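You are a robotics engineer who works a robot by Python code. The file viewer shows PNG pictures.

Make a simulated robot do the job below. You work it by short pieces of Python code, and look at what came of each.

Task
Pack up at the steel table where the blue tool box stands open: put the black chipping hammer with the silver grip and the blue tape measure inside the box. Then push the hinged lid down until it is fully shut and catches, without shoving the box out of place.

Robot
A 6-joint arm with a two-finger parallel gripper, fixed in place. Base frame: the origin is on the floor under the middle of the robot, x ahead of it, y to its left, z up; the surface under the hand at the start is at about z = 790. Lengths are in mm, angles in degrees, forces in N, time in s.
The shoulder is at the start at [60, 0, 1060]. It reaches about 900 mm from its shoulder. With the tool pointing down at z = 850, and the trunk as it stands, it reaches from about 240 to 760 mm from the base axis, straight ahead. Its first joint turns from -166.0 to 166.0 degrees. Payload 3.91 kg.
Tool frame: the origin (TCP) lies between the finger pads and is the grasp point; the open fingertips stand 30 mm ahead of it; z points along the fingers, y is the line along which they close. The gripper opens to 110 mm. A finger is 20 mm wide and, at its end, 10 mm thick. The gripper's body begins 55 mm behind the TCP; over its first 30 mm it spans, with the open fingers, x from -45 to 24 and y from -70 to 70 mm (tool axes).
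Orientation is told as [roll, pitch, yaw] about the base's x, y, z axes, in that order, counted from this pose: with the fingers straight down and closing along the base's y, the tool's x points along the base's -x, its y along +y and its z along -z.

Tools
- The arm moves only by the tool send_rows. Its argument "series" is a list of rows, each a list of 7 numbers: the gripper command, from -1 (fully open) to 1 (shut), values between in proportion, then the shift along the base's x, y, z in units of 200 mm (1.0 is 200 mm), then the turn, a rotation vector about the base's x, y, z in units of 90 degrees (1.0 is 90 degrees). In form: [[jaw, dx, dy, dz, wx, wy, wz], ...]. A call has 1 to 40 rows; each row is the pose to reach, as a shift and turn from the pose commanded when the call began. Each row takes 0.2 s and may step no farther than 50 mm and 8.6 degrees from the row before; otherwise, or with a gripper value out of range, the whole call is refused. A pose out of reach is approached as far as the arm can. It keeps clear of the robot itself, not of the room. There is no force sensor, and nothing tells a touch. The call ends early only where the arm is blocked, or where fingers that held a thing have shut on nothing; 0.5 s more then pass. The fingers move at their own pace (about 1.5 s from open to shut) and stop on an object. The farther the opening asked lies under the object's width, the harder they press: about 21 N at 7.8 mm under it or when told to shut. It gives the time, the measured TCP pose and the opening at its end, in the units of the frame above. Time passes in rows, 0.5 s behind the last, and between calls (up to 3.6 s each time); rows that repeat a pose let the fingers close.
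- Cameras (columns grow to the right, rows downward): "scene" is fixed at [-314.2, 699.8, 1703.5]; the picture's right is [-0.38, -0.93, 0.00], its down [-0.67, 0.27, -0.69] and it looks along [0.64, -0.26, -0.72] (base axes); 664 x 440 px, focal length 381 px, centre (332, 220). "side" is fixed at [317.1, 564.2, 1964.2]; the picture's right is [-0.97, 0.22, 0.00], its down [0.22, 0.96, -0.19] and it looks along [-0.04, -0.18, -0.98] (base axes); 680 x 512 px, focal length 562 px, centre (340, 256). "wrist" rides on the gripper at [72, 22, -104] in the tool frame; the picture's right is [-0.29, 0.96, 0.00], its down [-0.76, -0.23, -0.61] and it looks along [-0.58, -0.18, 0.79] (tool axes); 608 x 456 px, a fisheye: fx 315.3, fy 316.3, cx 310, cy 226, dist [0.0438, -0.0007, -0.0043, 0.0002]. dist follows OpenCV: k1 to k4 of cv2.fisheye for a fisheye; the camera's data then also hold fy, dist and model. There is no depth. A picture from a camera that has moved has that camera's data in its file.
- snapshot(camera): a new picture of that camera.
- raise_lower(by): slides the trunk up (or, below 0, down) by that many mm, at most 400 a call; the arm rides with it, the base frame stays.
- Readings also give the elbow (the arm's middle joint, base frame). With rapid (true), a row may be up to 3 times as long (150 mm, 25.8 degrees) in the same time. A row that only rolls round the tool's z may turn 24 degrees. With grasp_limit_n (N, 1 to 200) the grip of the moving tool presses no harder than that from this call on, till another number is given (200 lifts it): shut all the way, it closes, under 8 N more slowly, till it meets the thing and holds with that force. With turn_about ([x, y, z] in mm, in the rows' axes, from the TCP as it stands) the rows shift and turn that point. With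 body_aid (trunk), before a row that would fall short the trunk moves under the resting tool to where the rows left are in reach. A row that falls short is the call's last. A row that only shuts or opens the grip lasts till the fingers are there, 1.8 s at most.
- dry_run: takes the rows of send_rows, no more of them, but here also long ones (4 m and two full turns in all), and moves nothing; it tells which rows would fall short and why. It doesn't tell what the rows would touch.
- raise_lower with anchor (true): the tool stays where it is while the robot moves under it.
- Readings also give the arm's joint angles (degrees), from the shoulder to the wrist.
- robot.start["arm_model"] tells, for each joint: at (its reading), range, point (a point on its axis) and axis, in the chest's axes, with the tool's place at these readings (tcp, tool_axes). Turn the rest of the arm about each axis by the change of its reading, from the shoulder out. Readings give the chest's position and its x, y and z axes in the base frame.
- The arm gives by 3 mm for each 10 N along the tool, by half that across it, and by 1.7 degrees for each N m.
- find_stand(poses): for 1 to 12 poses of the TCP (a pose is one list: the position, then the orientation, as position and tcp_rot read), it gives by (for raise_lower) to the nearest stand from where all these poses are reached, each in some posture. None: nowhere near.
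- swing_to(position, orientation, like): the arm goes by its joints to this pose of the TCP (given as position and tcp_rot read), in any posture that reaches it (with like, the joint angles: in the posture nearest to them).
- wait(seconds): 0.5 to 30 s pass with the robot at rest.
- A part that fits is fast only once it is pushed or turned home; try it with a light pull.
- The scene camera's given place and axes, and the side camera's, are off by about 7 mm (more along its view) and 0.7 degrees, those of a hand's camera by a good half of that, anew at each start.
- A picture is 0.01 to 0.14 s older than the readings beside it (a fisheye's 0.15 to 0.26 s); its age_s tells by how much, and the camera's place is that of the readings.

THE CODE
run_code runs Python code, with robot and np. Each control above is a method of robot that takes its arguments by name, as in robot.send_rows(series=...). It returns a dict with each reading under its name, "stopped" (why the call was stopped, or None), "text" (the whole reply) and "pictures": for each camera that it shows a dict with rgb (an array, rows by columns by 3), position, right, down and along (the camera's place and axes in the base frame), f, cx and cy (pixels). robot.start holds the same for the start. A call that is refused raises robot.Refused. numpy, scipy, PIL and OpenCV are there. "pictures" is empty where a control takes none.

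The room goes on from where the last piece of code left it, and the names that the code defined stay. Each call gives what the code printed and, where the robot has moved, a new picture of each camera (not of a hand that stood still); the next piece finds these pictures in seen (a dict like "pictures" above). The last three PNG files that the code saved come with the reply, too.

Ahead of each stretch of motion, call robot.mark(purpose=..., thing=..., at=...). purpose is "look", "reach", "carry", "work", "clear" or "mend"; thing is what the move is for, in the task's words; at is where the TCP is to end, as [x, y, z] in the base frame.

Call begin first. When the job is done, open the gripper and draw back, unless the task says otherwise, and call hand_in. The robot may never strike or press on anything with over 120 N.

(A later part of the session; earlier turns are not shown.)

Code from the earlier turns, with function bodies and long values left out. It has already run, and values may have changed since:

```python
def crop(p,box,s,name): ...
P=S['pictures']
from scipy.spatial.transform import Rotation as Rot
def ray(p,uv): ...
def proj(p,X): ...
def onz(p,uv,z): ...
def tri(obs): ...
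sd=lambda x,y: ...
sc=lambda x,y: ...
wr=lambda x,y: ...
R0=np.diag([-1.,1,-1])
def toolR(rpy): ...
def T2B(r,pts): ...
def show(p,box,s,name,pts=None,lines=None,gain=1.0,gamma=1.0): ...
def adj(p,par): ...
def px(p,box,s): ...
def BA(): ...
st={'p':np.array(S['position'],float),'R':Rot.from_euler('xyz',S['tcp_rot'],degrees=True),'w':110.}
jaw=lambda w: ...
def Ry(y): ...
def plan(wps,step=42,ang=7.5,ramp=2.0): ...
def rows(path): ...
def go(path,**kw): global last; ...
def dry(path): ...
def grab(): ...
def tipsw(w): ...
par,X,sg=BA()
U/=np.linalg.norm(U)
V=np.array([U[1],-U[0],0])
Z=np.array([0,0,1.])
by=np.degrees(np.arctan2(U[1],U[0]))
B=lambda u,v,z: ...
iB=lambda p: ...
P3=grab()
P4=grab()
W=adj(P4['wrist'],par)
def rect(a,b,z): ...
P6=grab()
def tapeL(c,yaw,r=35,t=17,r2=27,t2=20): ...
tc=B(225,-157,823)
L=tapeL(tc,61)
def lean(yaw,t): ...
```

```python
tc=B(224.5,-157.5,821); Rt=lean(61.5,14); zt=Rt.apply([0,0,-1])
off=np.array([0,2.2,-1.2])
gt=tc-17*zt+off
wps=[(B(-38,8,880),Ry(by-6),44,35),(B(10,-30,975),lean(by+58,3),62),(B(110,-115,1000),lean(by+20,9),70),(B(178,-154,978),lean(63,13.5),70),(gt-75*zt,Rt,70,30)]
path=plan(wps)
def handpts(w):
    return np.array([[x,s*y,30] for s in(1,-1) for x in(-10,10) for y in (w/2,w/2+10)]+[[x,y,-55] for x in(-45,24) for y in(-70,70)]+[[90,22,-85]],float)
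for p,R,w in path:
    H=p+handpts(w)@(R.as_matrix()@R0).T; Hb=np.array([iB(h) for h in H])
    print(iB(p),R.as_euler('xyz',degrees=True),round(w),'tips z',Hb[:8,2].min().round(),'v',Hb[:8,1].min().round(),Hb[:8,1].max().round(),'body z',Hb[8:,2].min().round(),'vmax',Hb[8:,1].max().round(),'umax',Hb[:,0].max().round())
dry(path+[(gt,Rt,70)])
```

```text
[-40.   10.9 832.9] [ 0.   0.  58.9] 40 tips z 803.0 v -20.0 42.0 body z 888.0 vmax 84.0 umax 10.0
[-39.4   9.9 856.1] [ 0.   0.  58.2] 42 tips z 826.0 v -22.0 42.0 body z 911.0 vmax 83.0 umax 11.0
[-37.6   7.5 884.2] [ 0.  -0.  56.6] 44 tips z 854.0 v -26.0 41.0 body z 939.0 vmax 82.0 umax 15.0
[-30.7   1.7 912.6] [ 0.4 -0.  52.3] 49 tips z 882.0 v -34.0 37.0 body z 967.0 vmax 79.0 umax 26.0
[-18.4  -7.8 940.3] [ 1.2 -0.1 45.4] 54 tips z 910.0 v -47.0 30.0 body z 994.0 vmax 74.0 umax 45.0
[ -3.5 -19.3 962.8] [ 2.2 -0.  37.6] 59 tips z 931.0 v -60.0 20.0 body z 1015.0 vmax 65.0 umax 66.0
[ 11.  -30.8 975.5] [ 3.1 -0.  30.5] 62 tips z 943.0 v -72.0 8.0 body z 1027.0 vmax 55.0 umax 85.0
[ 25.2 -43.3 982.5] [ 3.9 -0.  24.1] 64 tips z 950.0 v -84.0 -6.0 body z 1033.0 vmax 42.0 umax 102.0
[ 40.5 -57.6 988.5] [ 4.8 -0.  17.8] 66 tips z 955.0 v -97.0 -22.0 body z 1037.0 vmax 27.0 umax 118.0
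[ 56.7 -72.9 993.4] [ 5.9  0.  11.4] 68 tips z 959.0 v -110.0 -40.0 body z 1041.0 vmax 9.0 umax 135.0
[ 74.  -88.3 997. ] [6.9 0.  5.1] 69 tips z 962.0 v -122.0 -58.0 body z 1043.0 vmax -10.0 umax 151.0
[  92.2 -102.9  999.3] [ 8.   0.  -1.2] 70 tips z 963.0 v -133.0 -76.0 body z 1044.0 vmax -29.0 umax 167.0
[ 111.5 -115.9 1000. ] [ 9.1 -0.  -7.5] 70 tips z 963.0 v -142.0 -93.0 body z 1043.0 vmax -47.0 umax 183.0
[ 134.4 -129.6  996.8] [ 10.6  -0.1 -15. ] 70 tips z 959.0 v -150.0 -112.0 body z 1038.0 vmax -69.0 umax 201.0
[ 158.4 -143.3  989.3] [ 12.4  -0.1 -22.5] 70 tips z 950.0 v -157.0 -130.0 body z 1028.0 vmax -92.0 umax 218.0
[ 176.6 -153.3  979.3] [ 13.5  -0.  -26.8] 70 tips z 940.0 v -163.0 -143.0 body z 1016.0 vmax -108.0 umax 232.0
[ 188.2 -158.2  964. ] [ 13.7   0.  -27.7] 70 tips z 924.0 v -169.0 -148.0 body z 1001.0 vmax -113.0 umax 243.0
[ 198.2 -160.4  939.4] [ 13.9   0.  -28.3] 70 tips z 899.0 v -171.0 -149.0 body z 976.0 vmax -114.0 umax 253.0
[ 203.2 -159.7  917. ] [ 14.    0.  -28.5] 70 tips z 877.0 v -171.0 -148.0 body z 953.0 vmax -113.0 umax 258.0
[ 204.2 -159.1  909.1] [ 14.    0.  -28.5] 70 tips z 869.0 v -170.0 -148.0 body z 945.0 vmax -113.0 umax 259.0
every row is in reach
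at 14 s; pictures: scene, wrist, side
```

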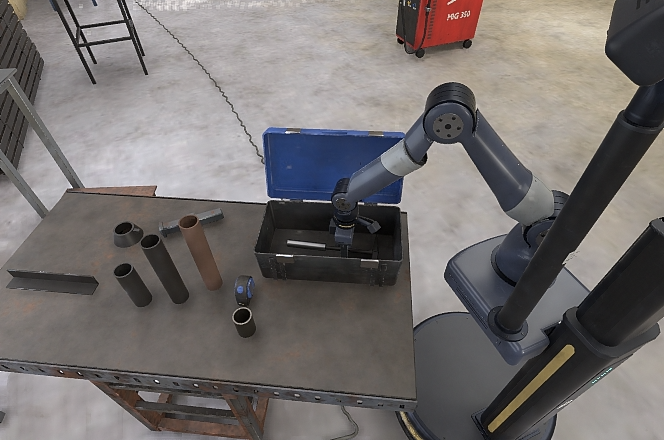

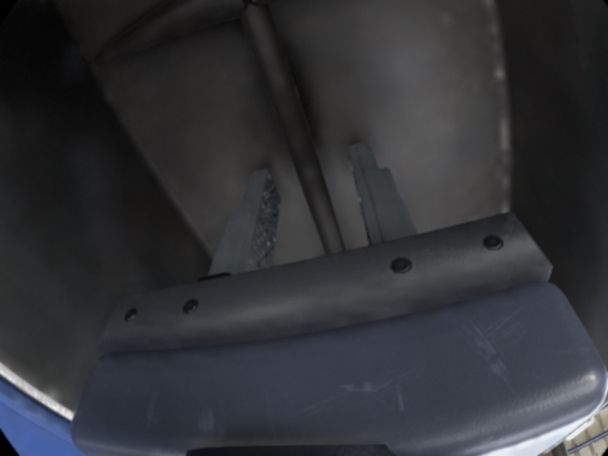

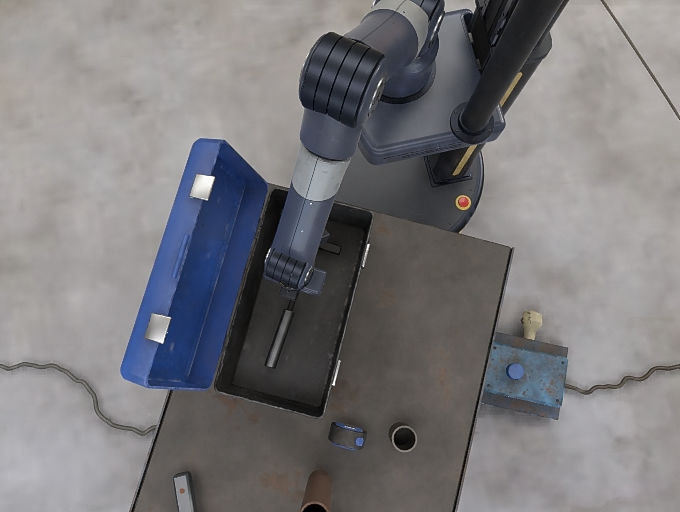

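```python
robot.mark(purpose='reach',thing='blue tape measure',at=[float(v) for v in gt])
r7=go(path)
```

```text
time_s: 18.0
position: [311.6, 680.2, 911.1]
tcp_rot: [13.8, 0.0, -28.1]
grip_width: 68.3
joint angles: [-70.2, 75.1, 0.0, 21.8, -2.1, 69.2, 98.8]
elbow: [179.8, 321.5, 1183.5]
joints allow a turn about the tool's z of: [70.0, -270.0]
trunk travel left (down, up): [-500.0, 90.0]
chest position: [1.1, 1.6, 1059.6]
chest axes: [[1.0, 0.0, -0.0003], [0.0, 1.0, -0.0021], [0.0003, 0.0021, 1.0]]
stopped None cmd [312.3 681.7 909.1] [ 14.    0.  -28.5]
at 18 s; pictures: scene, wrist, side
```

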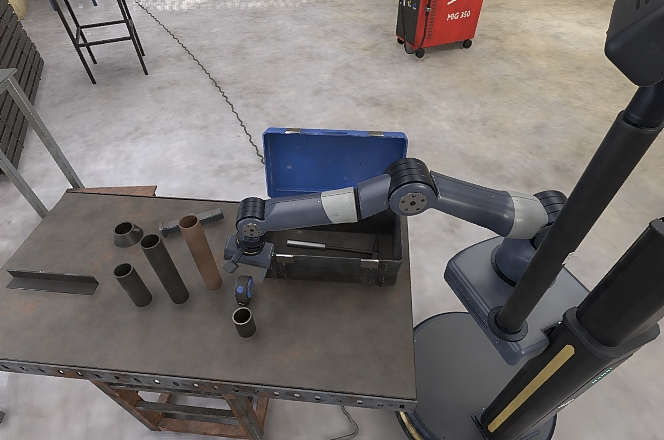

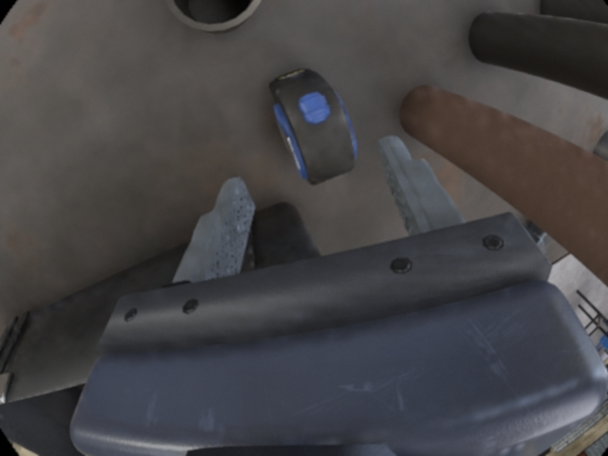

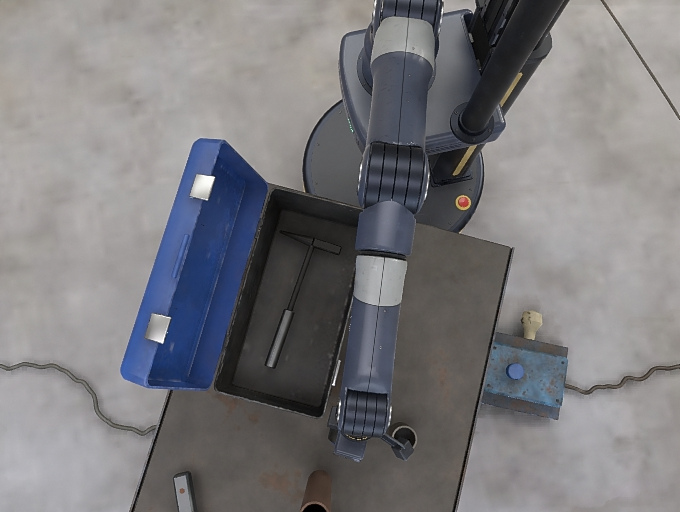

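```python
P7=grab()
L=tapeL(tc,61.5,32,16,26,19.5)
F=gt-off+tipsw(70)@(Rt.as_matrix()@R0).T
show(adj(P7['wrist'],par),(160,30,460,280),4.5,'a.png',F,L+[rect(198,102,909)],gamma=.7)
show(adj(P7['scene'],par),(160,170,330,345),6,'b.png',T2B(r7,tipsw(70)),L,gamma=.7)
```

```text
at 18 s; pictures: a.png, b.png
```

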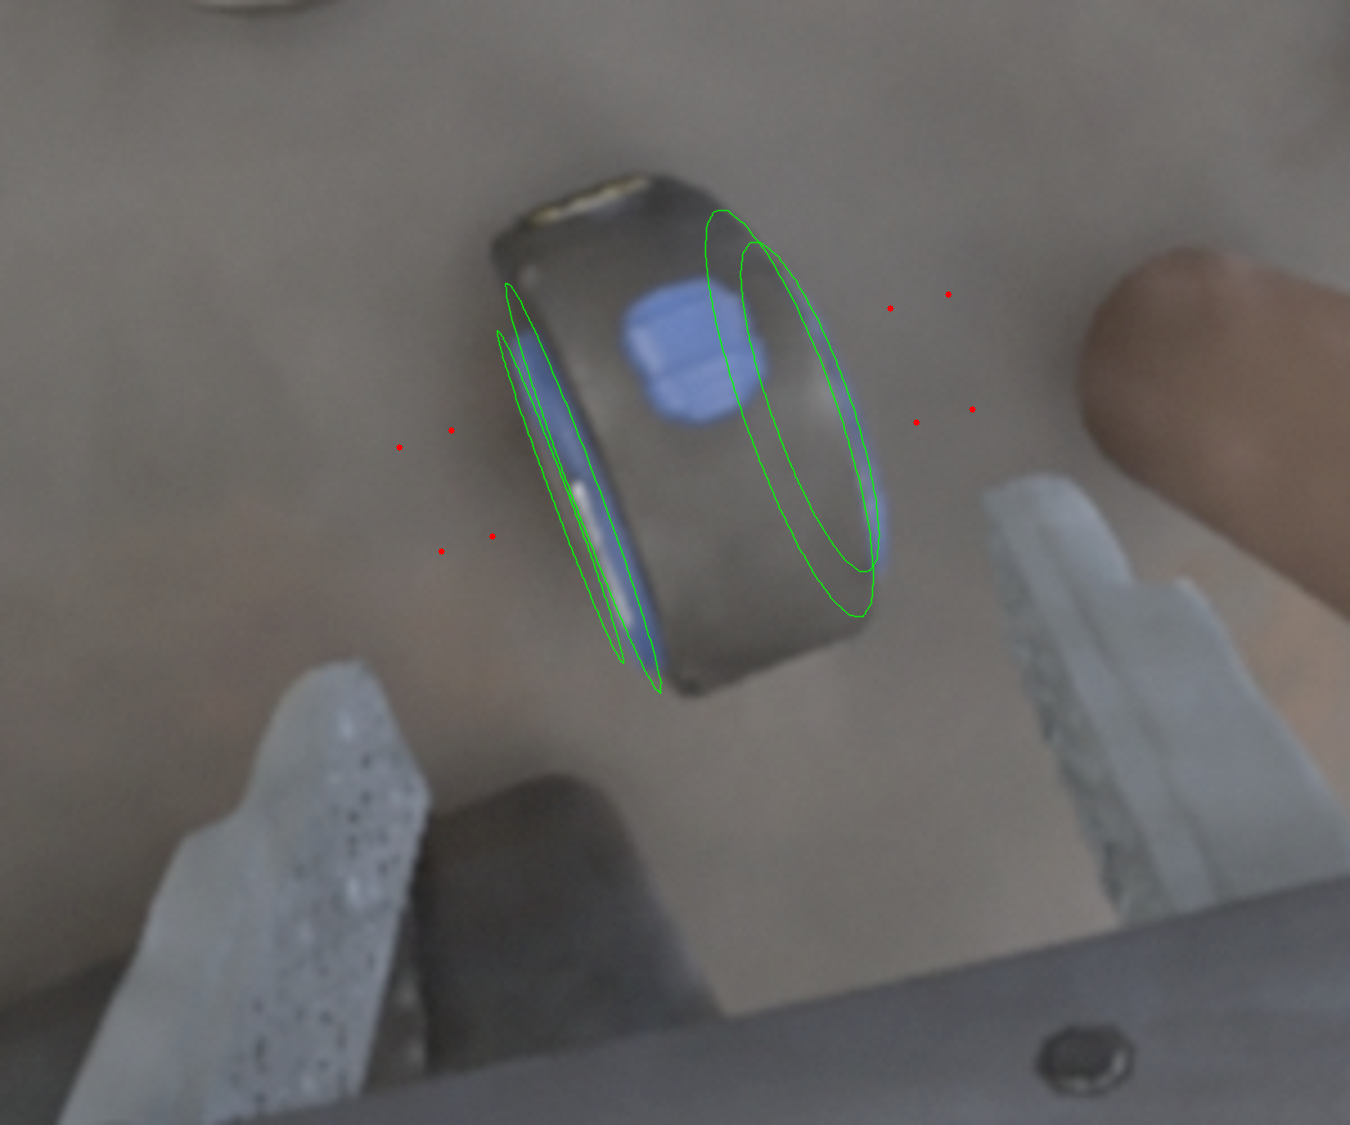

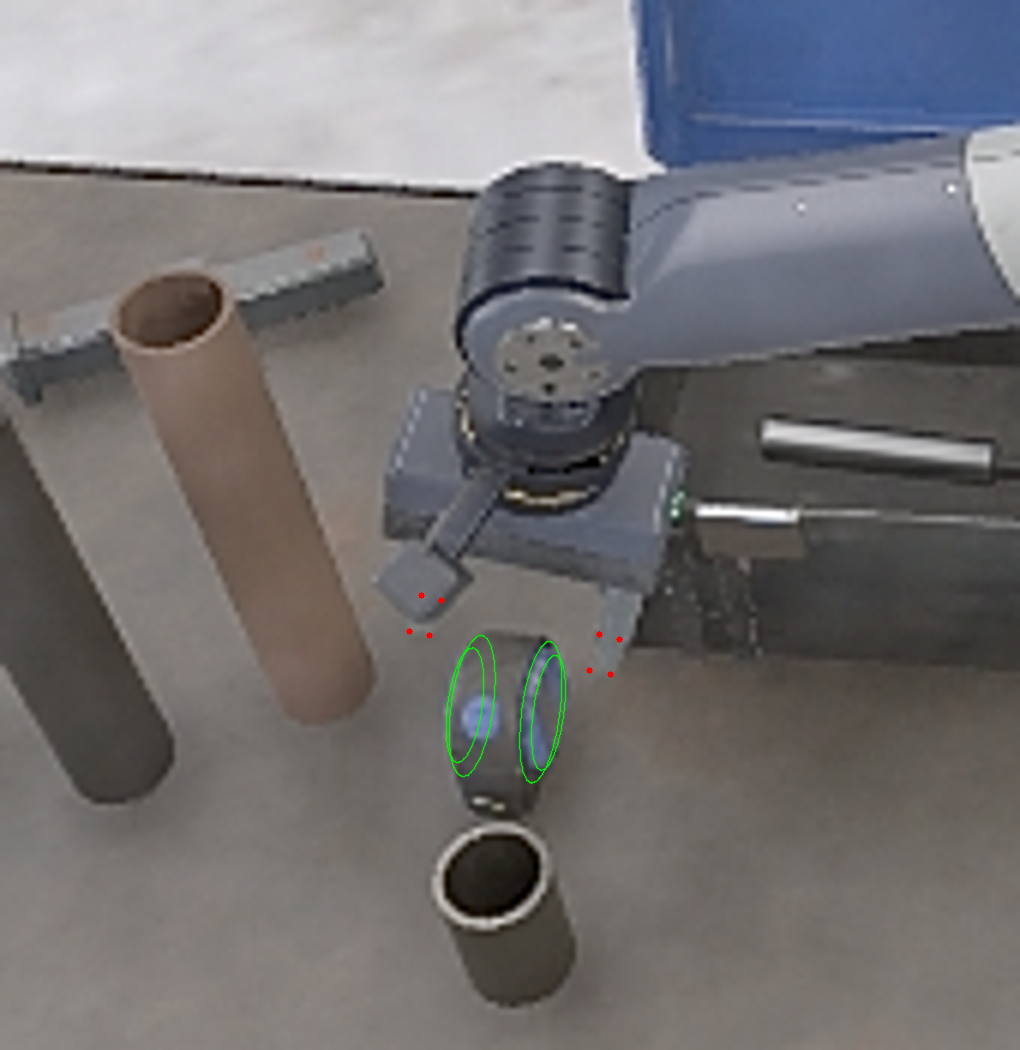

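```python
gt2=gt+0.5*U+0.8*V
path=plan([(gt2,Rt,70,25)])
path.append((path[-1][0],path[-1][1],0))
r8=go(path)
```

```text
time_s: 20.5
position: [321.6, 695.8, 839.9]
tcp_rot: [14.0, 0.0, -28.5]
grip_width: 32.0
joint angles: [-69.9, 87.3, 0.0, 9.1, -2.1, 69.7, 99.0]
elbow: [184.3, 339.8, 1106.1]
joints allow a turn about the tool's z of: [70.0, -270.0]
trunk travel left (down, up): [-500.0, 90.0]
chest position: [0.1, 0.8, 1059.7]
chest axes: [[1.0, 0.0, -0.0001], [0.0, 1.0, -0.0017], [0.0001, 0.0017, 1.0]]
stopped None cmd [321.9 697.7 836.3] [ 14.    0.  -28.5]
at 21 s; pictures: scene, wrist, side
```

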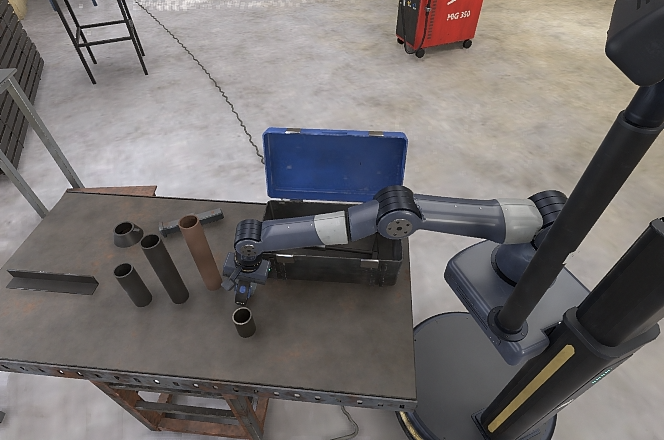

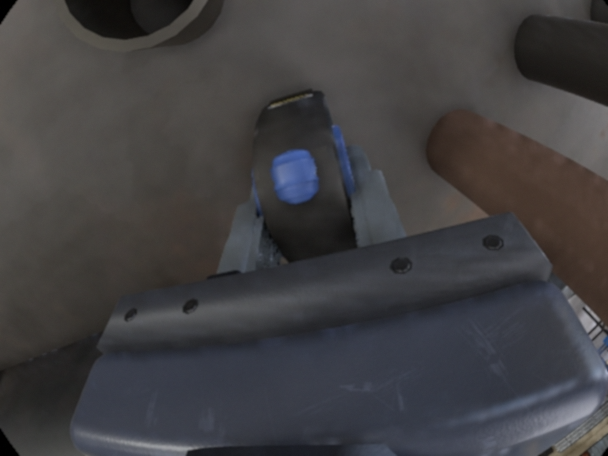

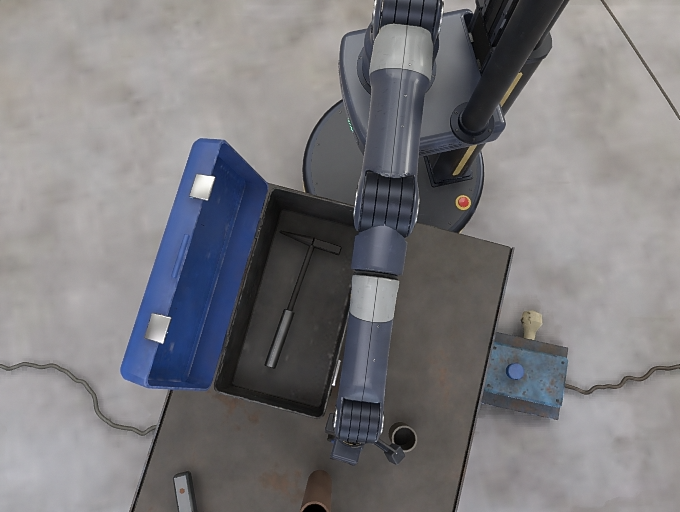

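```python
P8=grab()
Rp=lean(by,0)
robot.mark(purpose='carry',thing='blue tape measure',at=[float(v) for v in B(30,-42,843)])
wps=[(gt2-60*zt,Rt,0,28),(B(182,-153,975),lean(62,13),0,36),(B(125,-108,1005),lean(by,7),0),(B(55,-54,990),lean(by,1),0),(B(33,-43,945),Rp,0,32),(B(32,-43,885),Rp,0,30)]
path=plan(wps)
d=robot.dry_run(series=rows(path))['text']; print(d)
if d.startswith('every'): r9=go(path)
```

```text
every row is in reach
time_s: 23.9
position: [337.3, 473.1, 887.4]
tcp_rot: [0.0, 0.1, -26.9]
grip_width: 32.0
joint angles: [-59.5, 54.3, 0.0, 67.8, 0.2, 57.8, 86.4]
elbow: [199.8, 240.7, 1295.0]
joints allow a turn about the tool's z of: [80.0, -260.0]
trunk travel left (down, up): [-500.0, 90.0]
chest position: [0.6, 1.0, 1059.6]
chest axes: [[1.0, 0.0, -0.0005], [0.0, 1.0, -0.0018], [0.0005, 0.0018, 1.0]]
stopped None cmd [337.3 475.5 885. ] [ -0.    0.  -27.1]
at 24 s; pictures: scene, wrist, side
```

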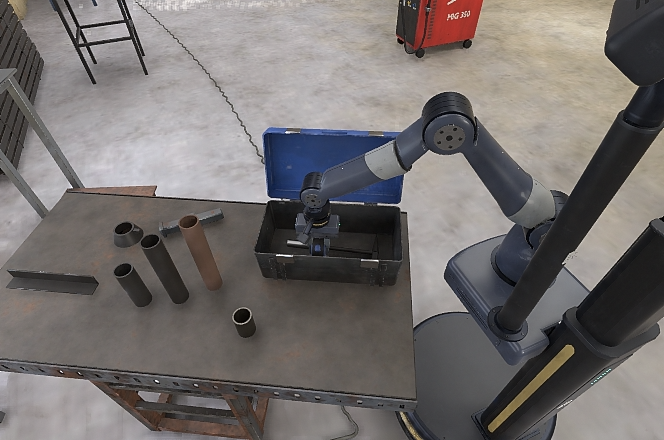

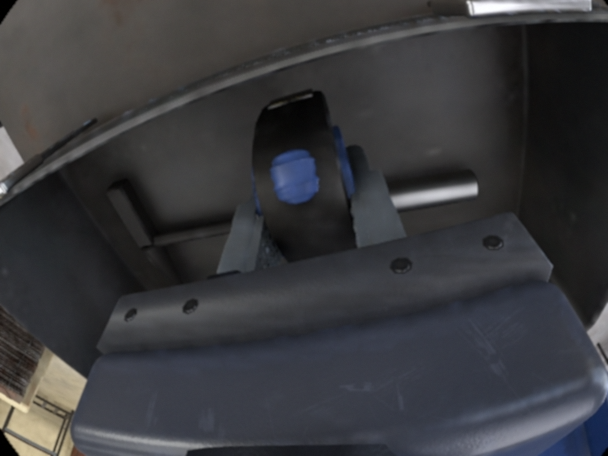

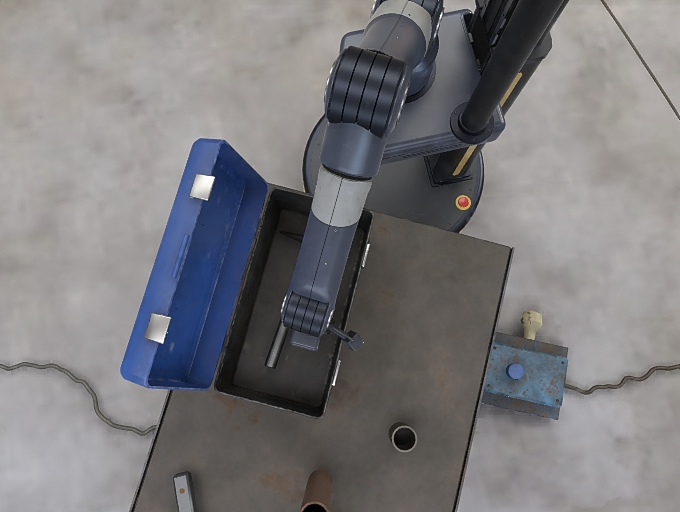

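```python
P9=grab()
r10=go(plan([(B(32,-43,840),Rp,0,18)]))
robot.mark(purpose='clear',thing='blue tape measure',at=[float(v) for v in B(30,-40,920)])
r11=go([(st['p'],st['R'],62)])
```

```text
time_s: 25.1
position: [338.8, 473.7, 841.4]
tcp_rot: [0.0, 0.1, -26.9]
grip_width: 32.0
joint angles: [-59.5, 58.9, 0.0, 67.9, 0.2, 53.1, 86.3]
elbow: [211.4, 255.4, 1272.7]
joints allow a turn about the tool's z of: [80.0, -260.0]
trunk travel left (down, up): [-500.0, 90.0]
chest position: [0.6, 1.0, 1059.6]
chest axes: [[1.0, 0.0, -0.0005], [0.0, 1.0, -0.0018], [0.0005, 0.0018, 1.0]]
stopped None cmd [337.3 475.5 840. ] [  0.    0.  -27.1]
time_s: 25.9
position: [338.9, 473.9, 841.8]
tcp_rot: [0.0, 0.1, -26.9]
grip_width: 62.0
joint angles: [-59.5, 58.9, 0.0, 67.8, 0.2, 53.3, 86.3]
elbow: [211.4, 255.4, 1272.7]
joints allow a turn about the tool's z of: [80.0, -260.0]
trunk travel left (down, up): [-500.0, 90.0]
chest position: [0.5, 0.8, 1059.7]
chest axes: [[1.0, 0.0, -0.0004], [0.0, 1.0, -0.0017], [0.0004, 0.0017, 1.0]]
stopped None cmd [337.3 475.5 840. ] [  0.    0.  -27.1]
at 26 s; pictures: scene, wrist, side
```

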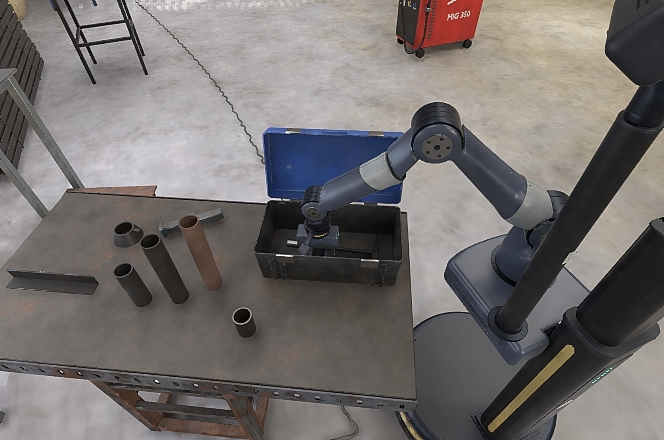

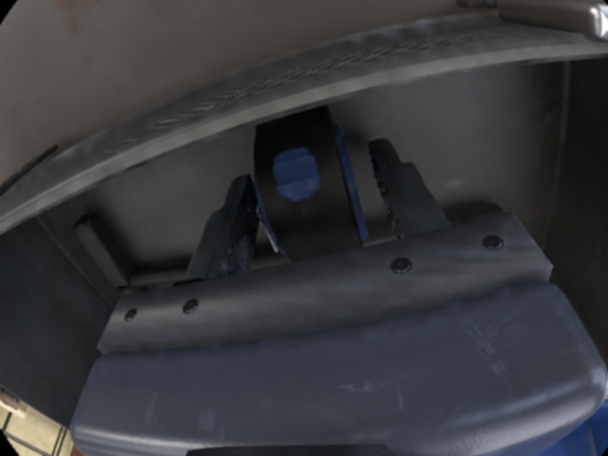

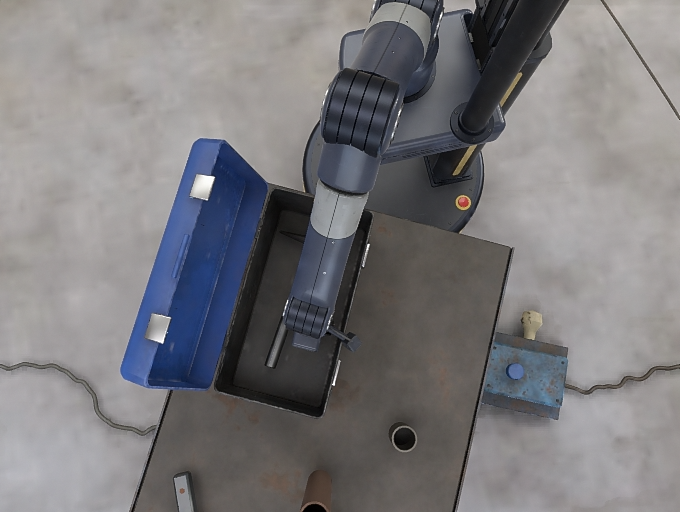

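```python
P11=grab()
def LP(u,r,h,th,hv=104,hz=910):
    t=np.radians(th); return B(u,hv-r*np.cos(t)+h*np.sin(t),hz+r*np.sin(t)+h*np.cos(t))
def lidL(th,H=50,hv=104,hz=910):
    out=[]
    for h in (0,H):
        out.append([LP(u,r,h,th,hv,hz) for u,r in[(-198,hv-102),(198,hv-102),(198,hv+102),(-198,hv+102),(-198,hv-102)]])
    return out
L=lidL(103)
show(adj(P['side'],par),(105,125,290,405),5,'a.png',lines=L,gamma=.8)
show(adj(P['scene'],par),(250,115,420,225),8,'b.png',lines=L,gamma=.8)
show(adj(P4['wrist'],par),(0,100,160,330),5,'c.png',lines=L,gamma=.7)
```

```text
at 26 s; pictures: a.png, b.png, c.png
```

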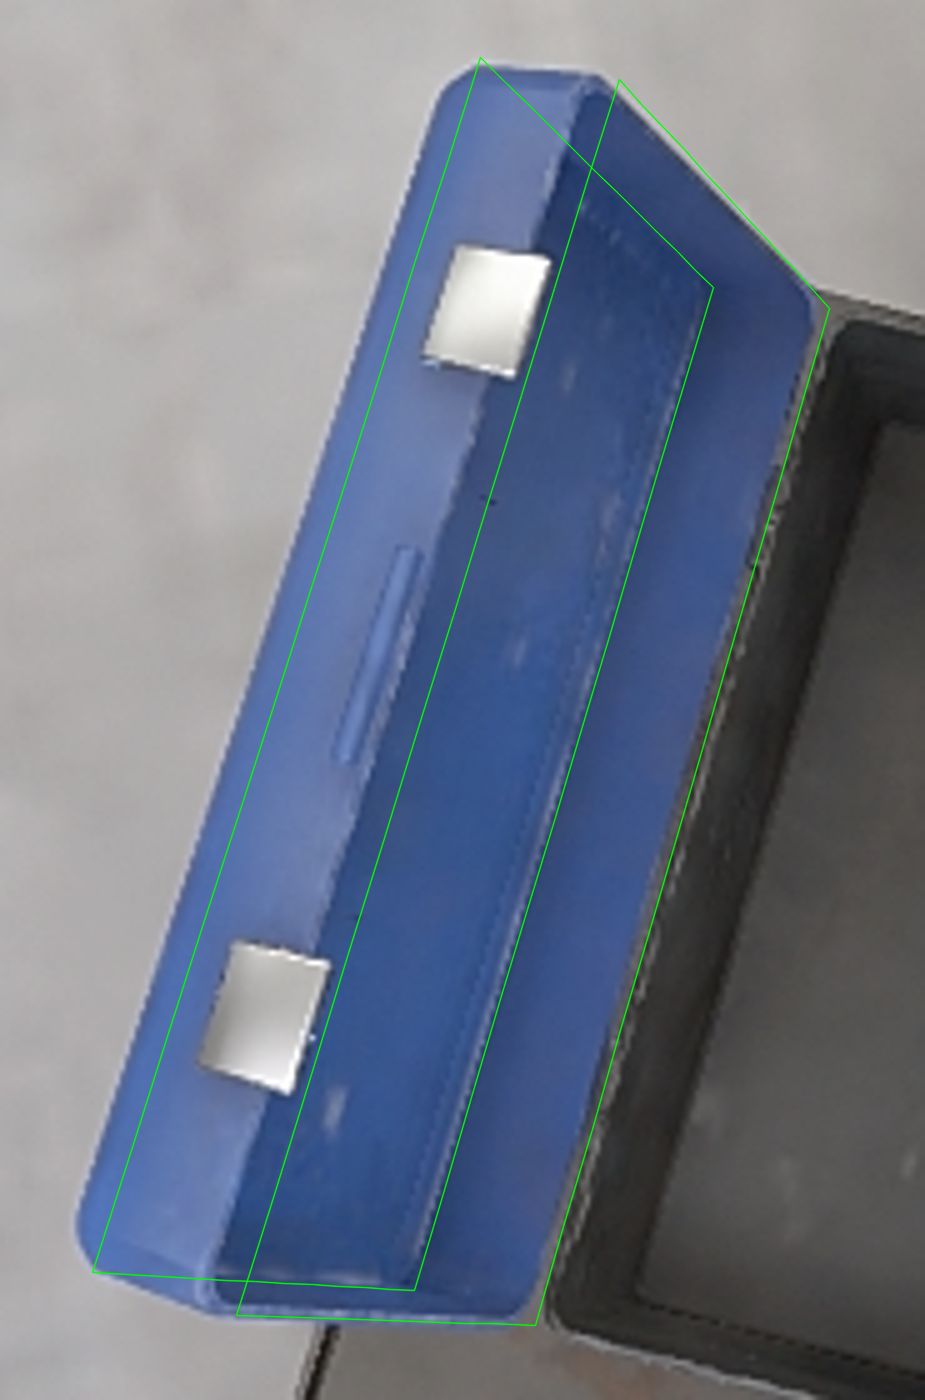

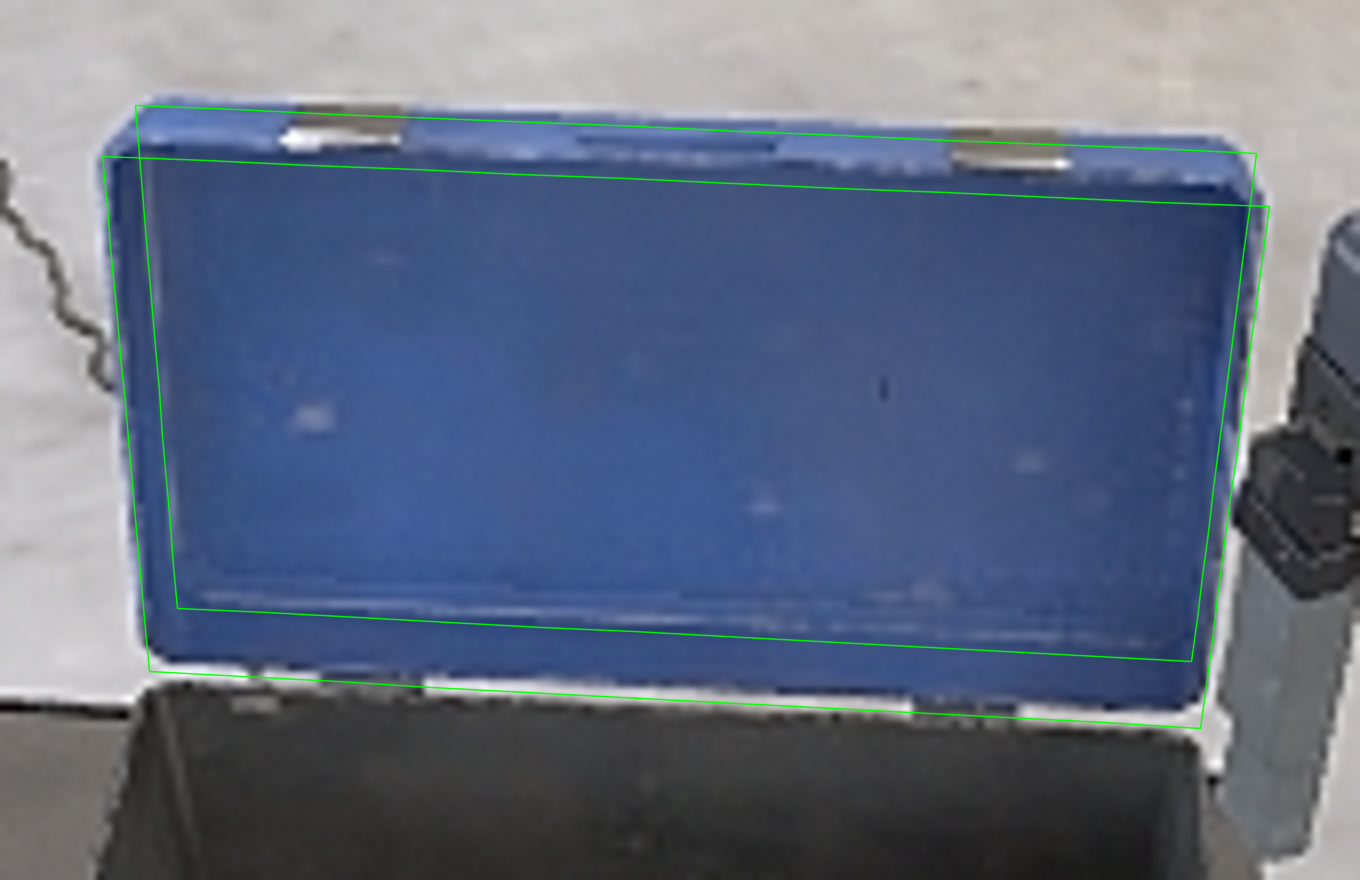

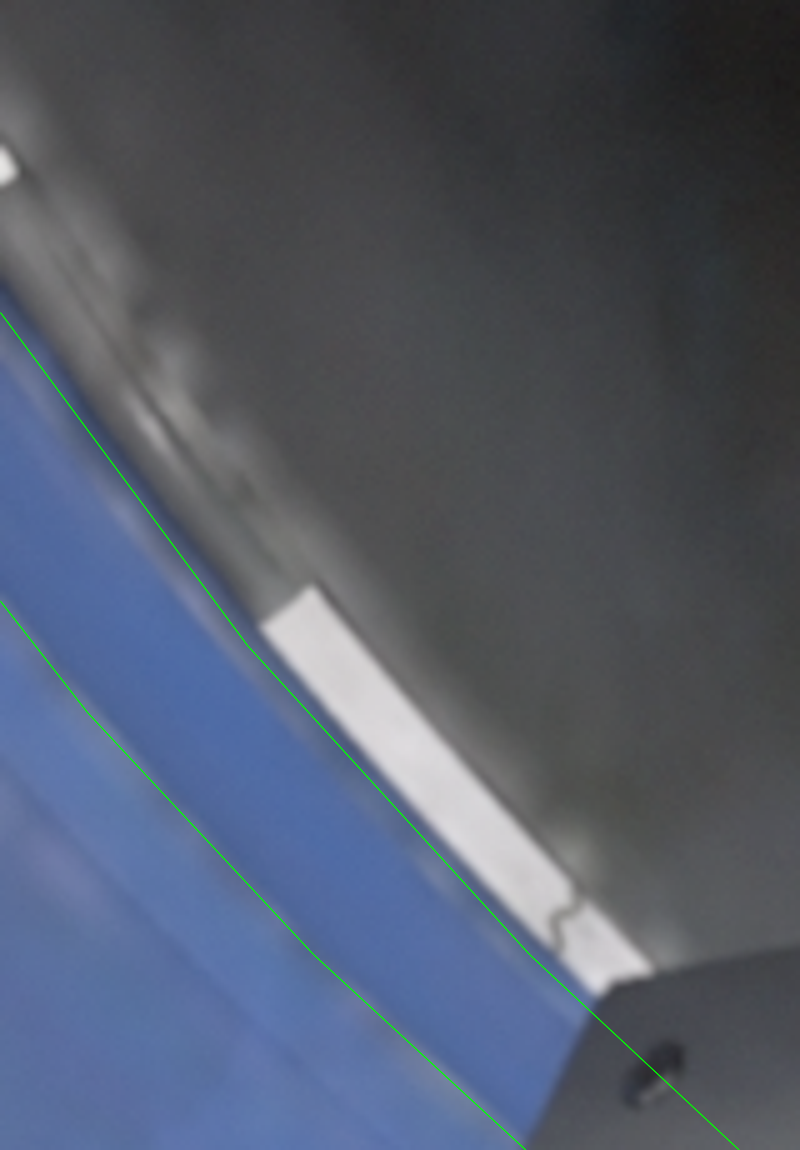

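```python
def line2d(obs):
    # edge parallel to the hinge: intersect in the (v,z) plane
    A=[];b=[]
    for p,uv in obs:
        o,d=ray(adj(p,par),uv); o=iB(o)[1:]; d=np.array([d@V,d[2]]); n=np.array([-d[1],d[0]])/np.linalg.norm(d); A.append(n); b.append(n@o)
    A=np.array(A);b=np.array(b); x=np.linalg.lstsq(A,b,rcond=None)[0]; return x,A@x-b
da=px(P['side'],(105,125),5); sb=px(P['scene'],(250,115),8); wc=px(P4['wrist'],(0,100),5)
E={'front rim':[da(565,140),da(430,570),da(222,1240),sb(200,145),sb(1150,183)],
'back rim':[da(790,385),da(545,1270),sb(480,678),sb(1100,710),wc(262,626),wc(595,995)],
'box back rim':[da(815,370),da(555,1270),sb(480,700),sb(1100,732),wc(312,585),wc(652,970)],
'inner back step':[da(690,350),da(425,1230),sb(400,603),sb(1050,635),wc(0,600),wc(470,1085)],
'inner back 2':[sb(400,580),sb(1050,615),wc(0,765),wc(330,1110)],
'latch edge':[da(549,262),da(514,376),da(330,963),da(291,1094),sb(285,136),sb(1068,162)],
'latch back':[da(458,247),da(425,360),da(235,941),da(197,1063),sb(295,103),sb(1062,132)],
'silh':[da(440,95),da(78,1220),sb(200,98),sb(1180,138)]}
for k,o in E.items(): print(k,*line2d(o))
for k,o in {'spot':[da(333,1112),sb(313,416)],'spot2':[da(519,651),sb(764,503)],'dark':[da(489,501),sb(885,388)],'spot3':[da(569,378),sb(1028,463)]}.items():
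    x,e=tri([(adj(p,par),uv) for p,uv in o]); print(k,iB(x),e)
```

```text
front rim [ 161.3 1109.9] [ 0.1 -0.2  0.1  0.5 -0.5]
back rim [109.9 909. ] [-1.4  2.7 -2.6 -3.   2.5  2.2]
box back rim [104.7 904.5] [ 0.2  0.3 -1.1 -1.6  1.2  1. ]
inner back step [156.3 901.4] [ 1.7  0.9 -3.7 -4.4  2.6  3.6]
inner back 2 [171.4 904.5] [-0.3  0.3  0.6 -0.6]
latch edge [ 150.6 1123.1] [ 0.1  0.2 -0.3  0.1  1.2 -1.2]
latch back [ 182.2 1114.8] [ 0.2  1.  -0.7 -0.5  0.6 -0.6]
silh [ 208.5 1097.7] [-0.   0.   0.2 -0.2]
spot [140.8 178.4 979.4] [0.3 0.3]
spot2 [-31.8 169.6 955.3] [0.8 0.8]
dark [ -74.5  182.4 1002.5] [0.4 0.4]
spot3 [-129.9  175.5  976.1] [0.9 0.9]
at 26 s; pictures: none, as the robot has not moved
```

```python
HV,HZ=105.5,908
def tcpL(th,r=182,h=53): return LP(0,r,h,th,HV,HZ)+10*V+30*Z+off
wps=[(B(32,-42,895),Rp,62,32),(B(24,-5,990),Rp,62),(B(14,58,1100),Rp,62),(B(6,128,1174),Rp,62),(B(2,195,1182),Rp,62,38),(B(2,236,1150),Rp,62,32),(B(2,236,1106),Rp,62,28)]
path=plan(wps)
d=robot.dry_run(series=rows(path+[(tcpL(t),Rp,62) for t in range(100,-1,-10)]))['text']; print(d)
if d.startswith('every'):
    robot.mark(purpose='reach',thing='hinged lid of the tool box',at=[float(v) for v in path[-1][0]])
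    r12=go(path)
```

```text
every row is in reach
time_s: 29.8
position: [574.9, 320.2, 1106.3]
tcp_rot: [-0.1, 0.2, -26.9]
grip_width: 62.0
joint angles: [-31.8, 51.8, 0.0, 32.1, 0.1, 96.1, 58.7]
elbow: [288.6, 141.4, 1309.9]
joints allow a turn about the tool's z of: [110.0, -230.0]
trunk travel left (down, up): [-500.0, 90.0]
chest position: [0.8, 1.4, 1058.8]
chest axes: [[1.0, 0.0, -0.001], [0.0, 1.0, -0.0012], [0.001, 0.0012, 1.0]]
stopped None cmd [ 572.1  321.9 1106. ] [  0.    0.  -27.1]
at 30 s; pictures: scene, wrist, side
```

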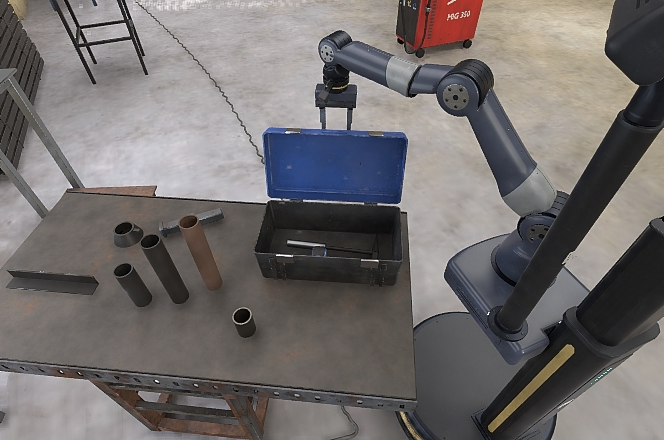

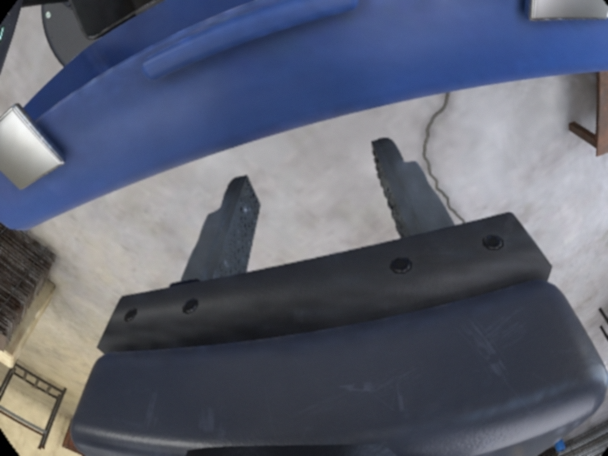

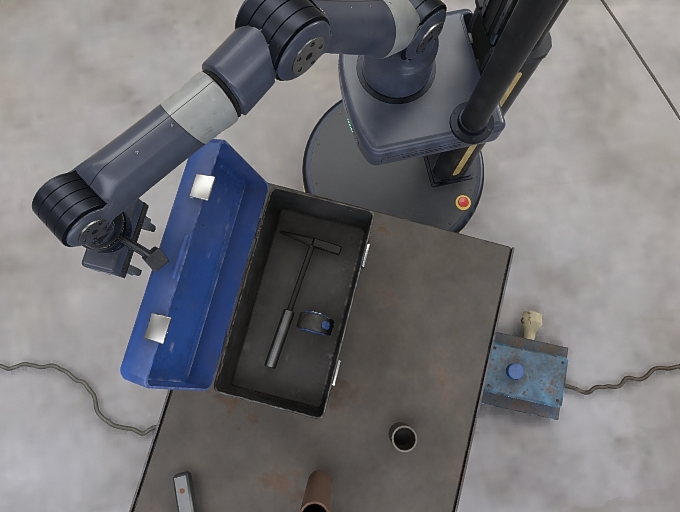

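```python
P12=grab()
robot.mark(purpose='work',thing='hinged lid of the tool box',at=[float(v) for v in tcpL(0)])
wps=[(tcpL(t),Rp,62,18) for t in (102,95,88,80,72)]
r13=go(plan(wps))
```

```text
time_s: 32.1
position: [459.8, 377.3, 1129.5]
tcp_rot: [0.0, 0.2, -27.0]
grip_width: 62.0
joint angles: [-43.3, 40.2, 0.0, 48.6, 0.1, 91.2, 70.2]
elbow: [215.3, 145.1, 1356.8]
joints allow a turn about the tool's z of: [100.0, -240.0]
trunk travel left (down, up): [-500.0, 90.0]
chest position: [0.4, 1.5, 1058.8]
chest axes: [[1.0, 0.0, -0.0006], [0.0, 1.0, -0.0013], [0.0006, 0.0013, 1.0]]
stopped None cmd [ 458.7  379.8 1126.3] [  0.    0.  -27.1]
at 32 s; pictures: scene, wrist, side
```

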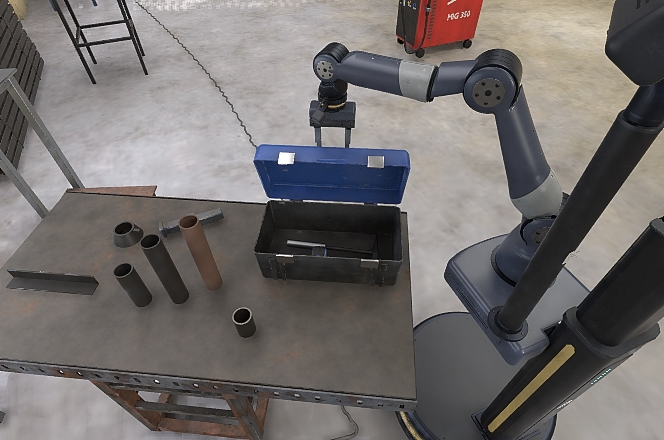

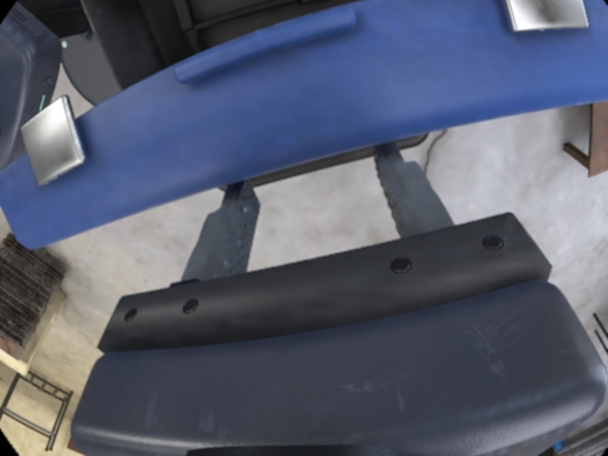

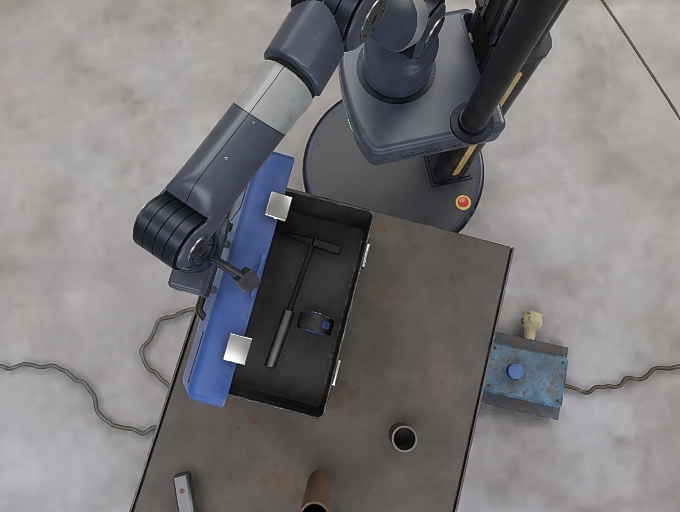

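```python
P13=grab()
L=lidL(72,53,HV,HZ)+[rect(198,102,909)]
show(adj(P13['side'],par),(130,140,390,430),4.5,'a.png',T2B(r13,tipsw(62)),L,gamma=.8)
show(adj(P13['scene'],par),(240,100,430,295),6.5,'b.png',T2B(r13,tipsw(62)),L,gamma=.8)
show(adj(P13['wrist'],par),(0,0,608,300),2.4,'c.png',None,L,gamma=.8)
```

```text
at 32 s; pictures: a.png, b.png, c.png
```

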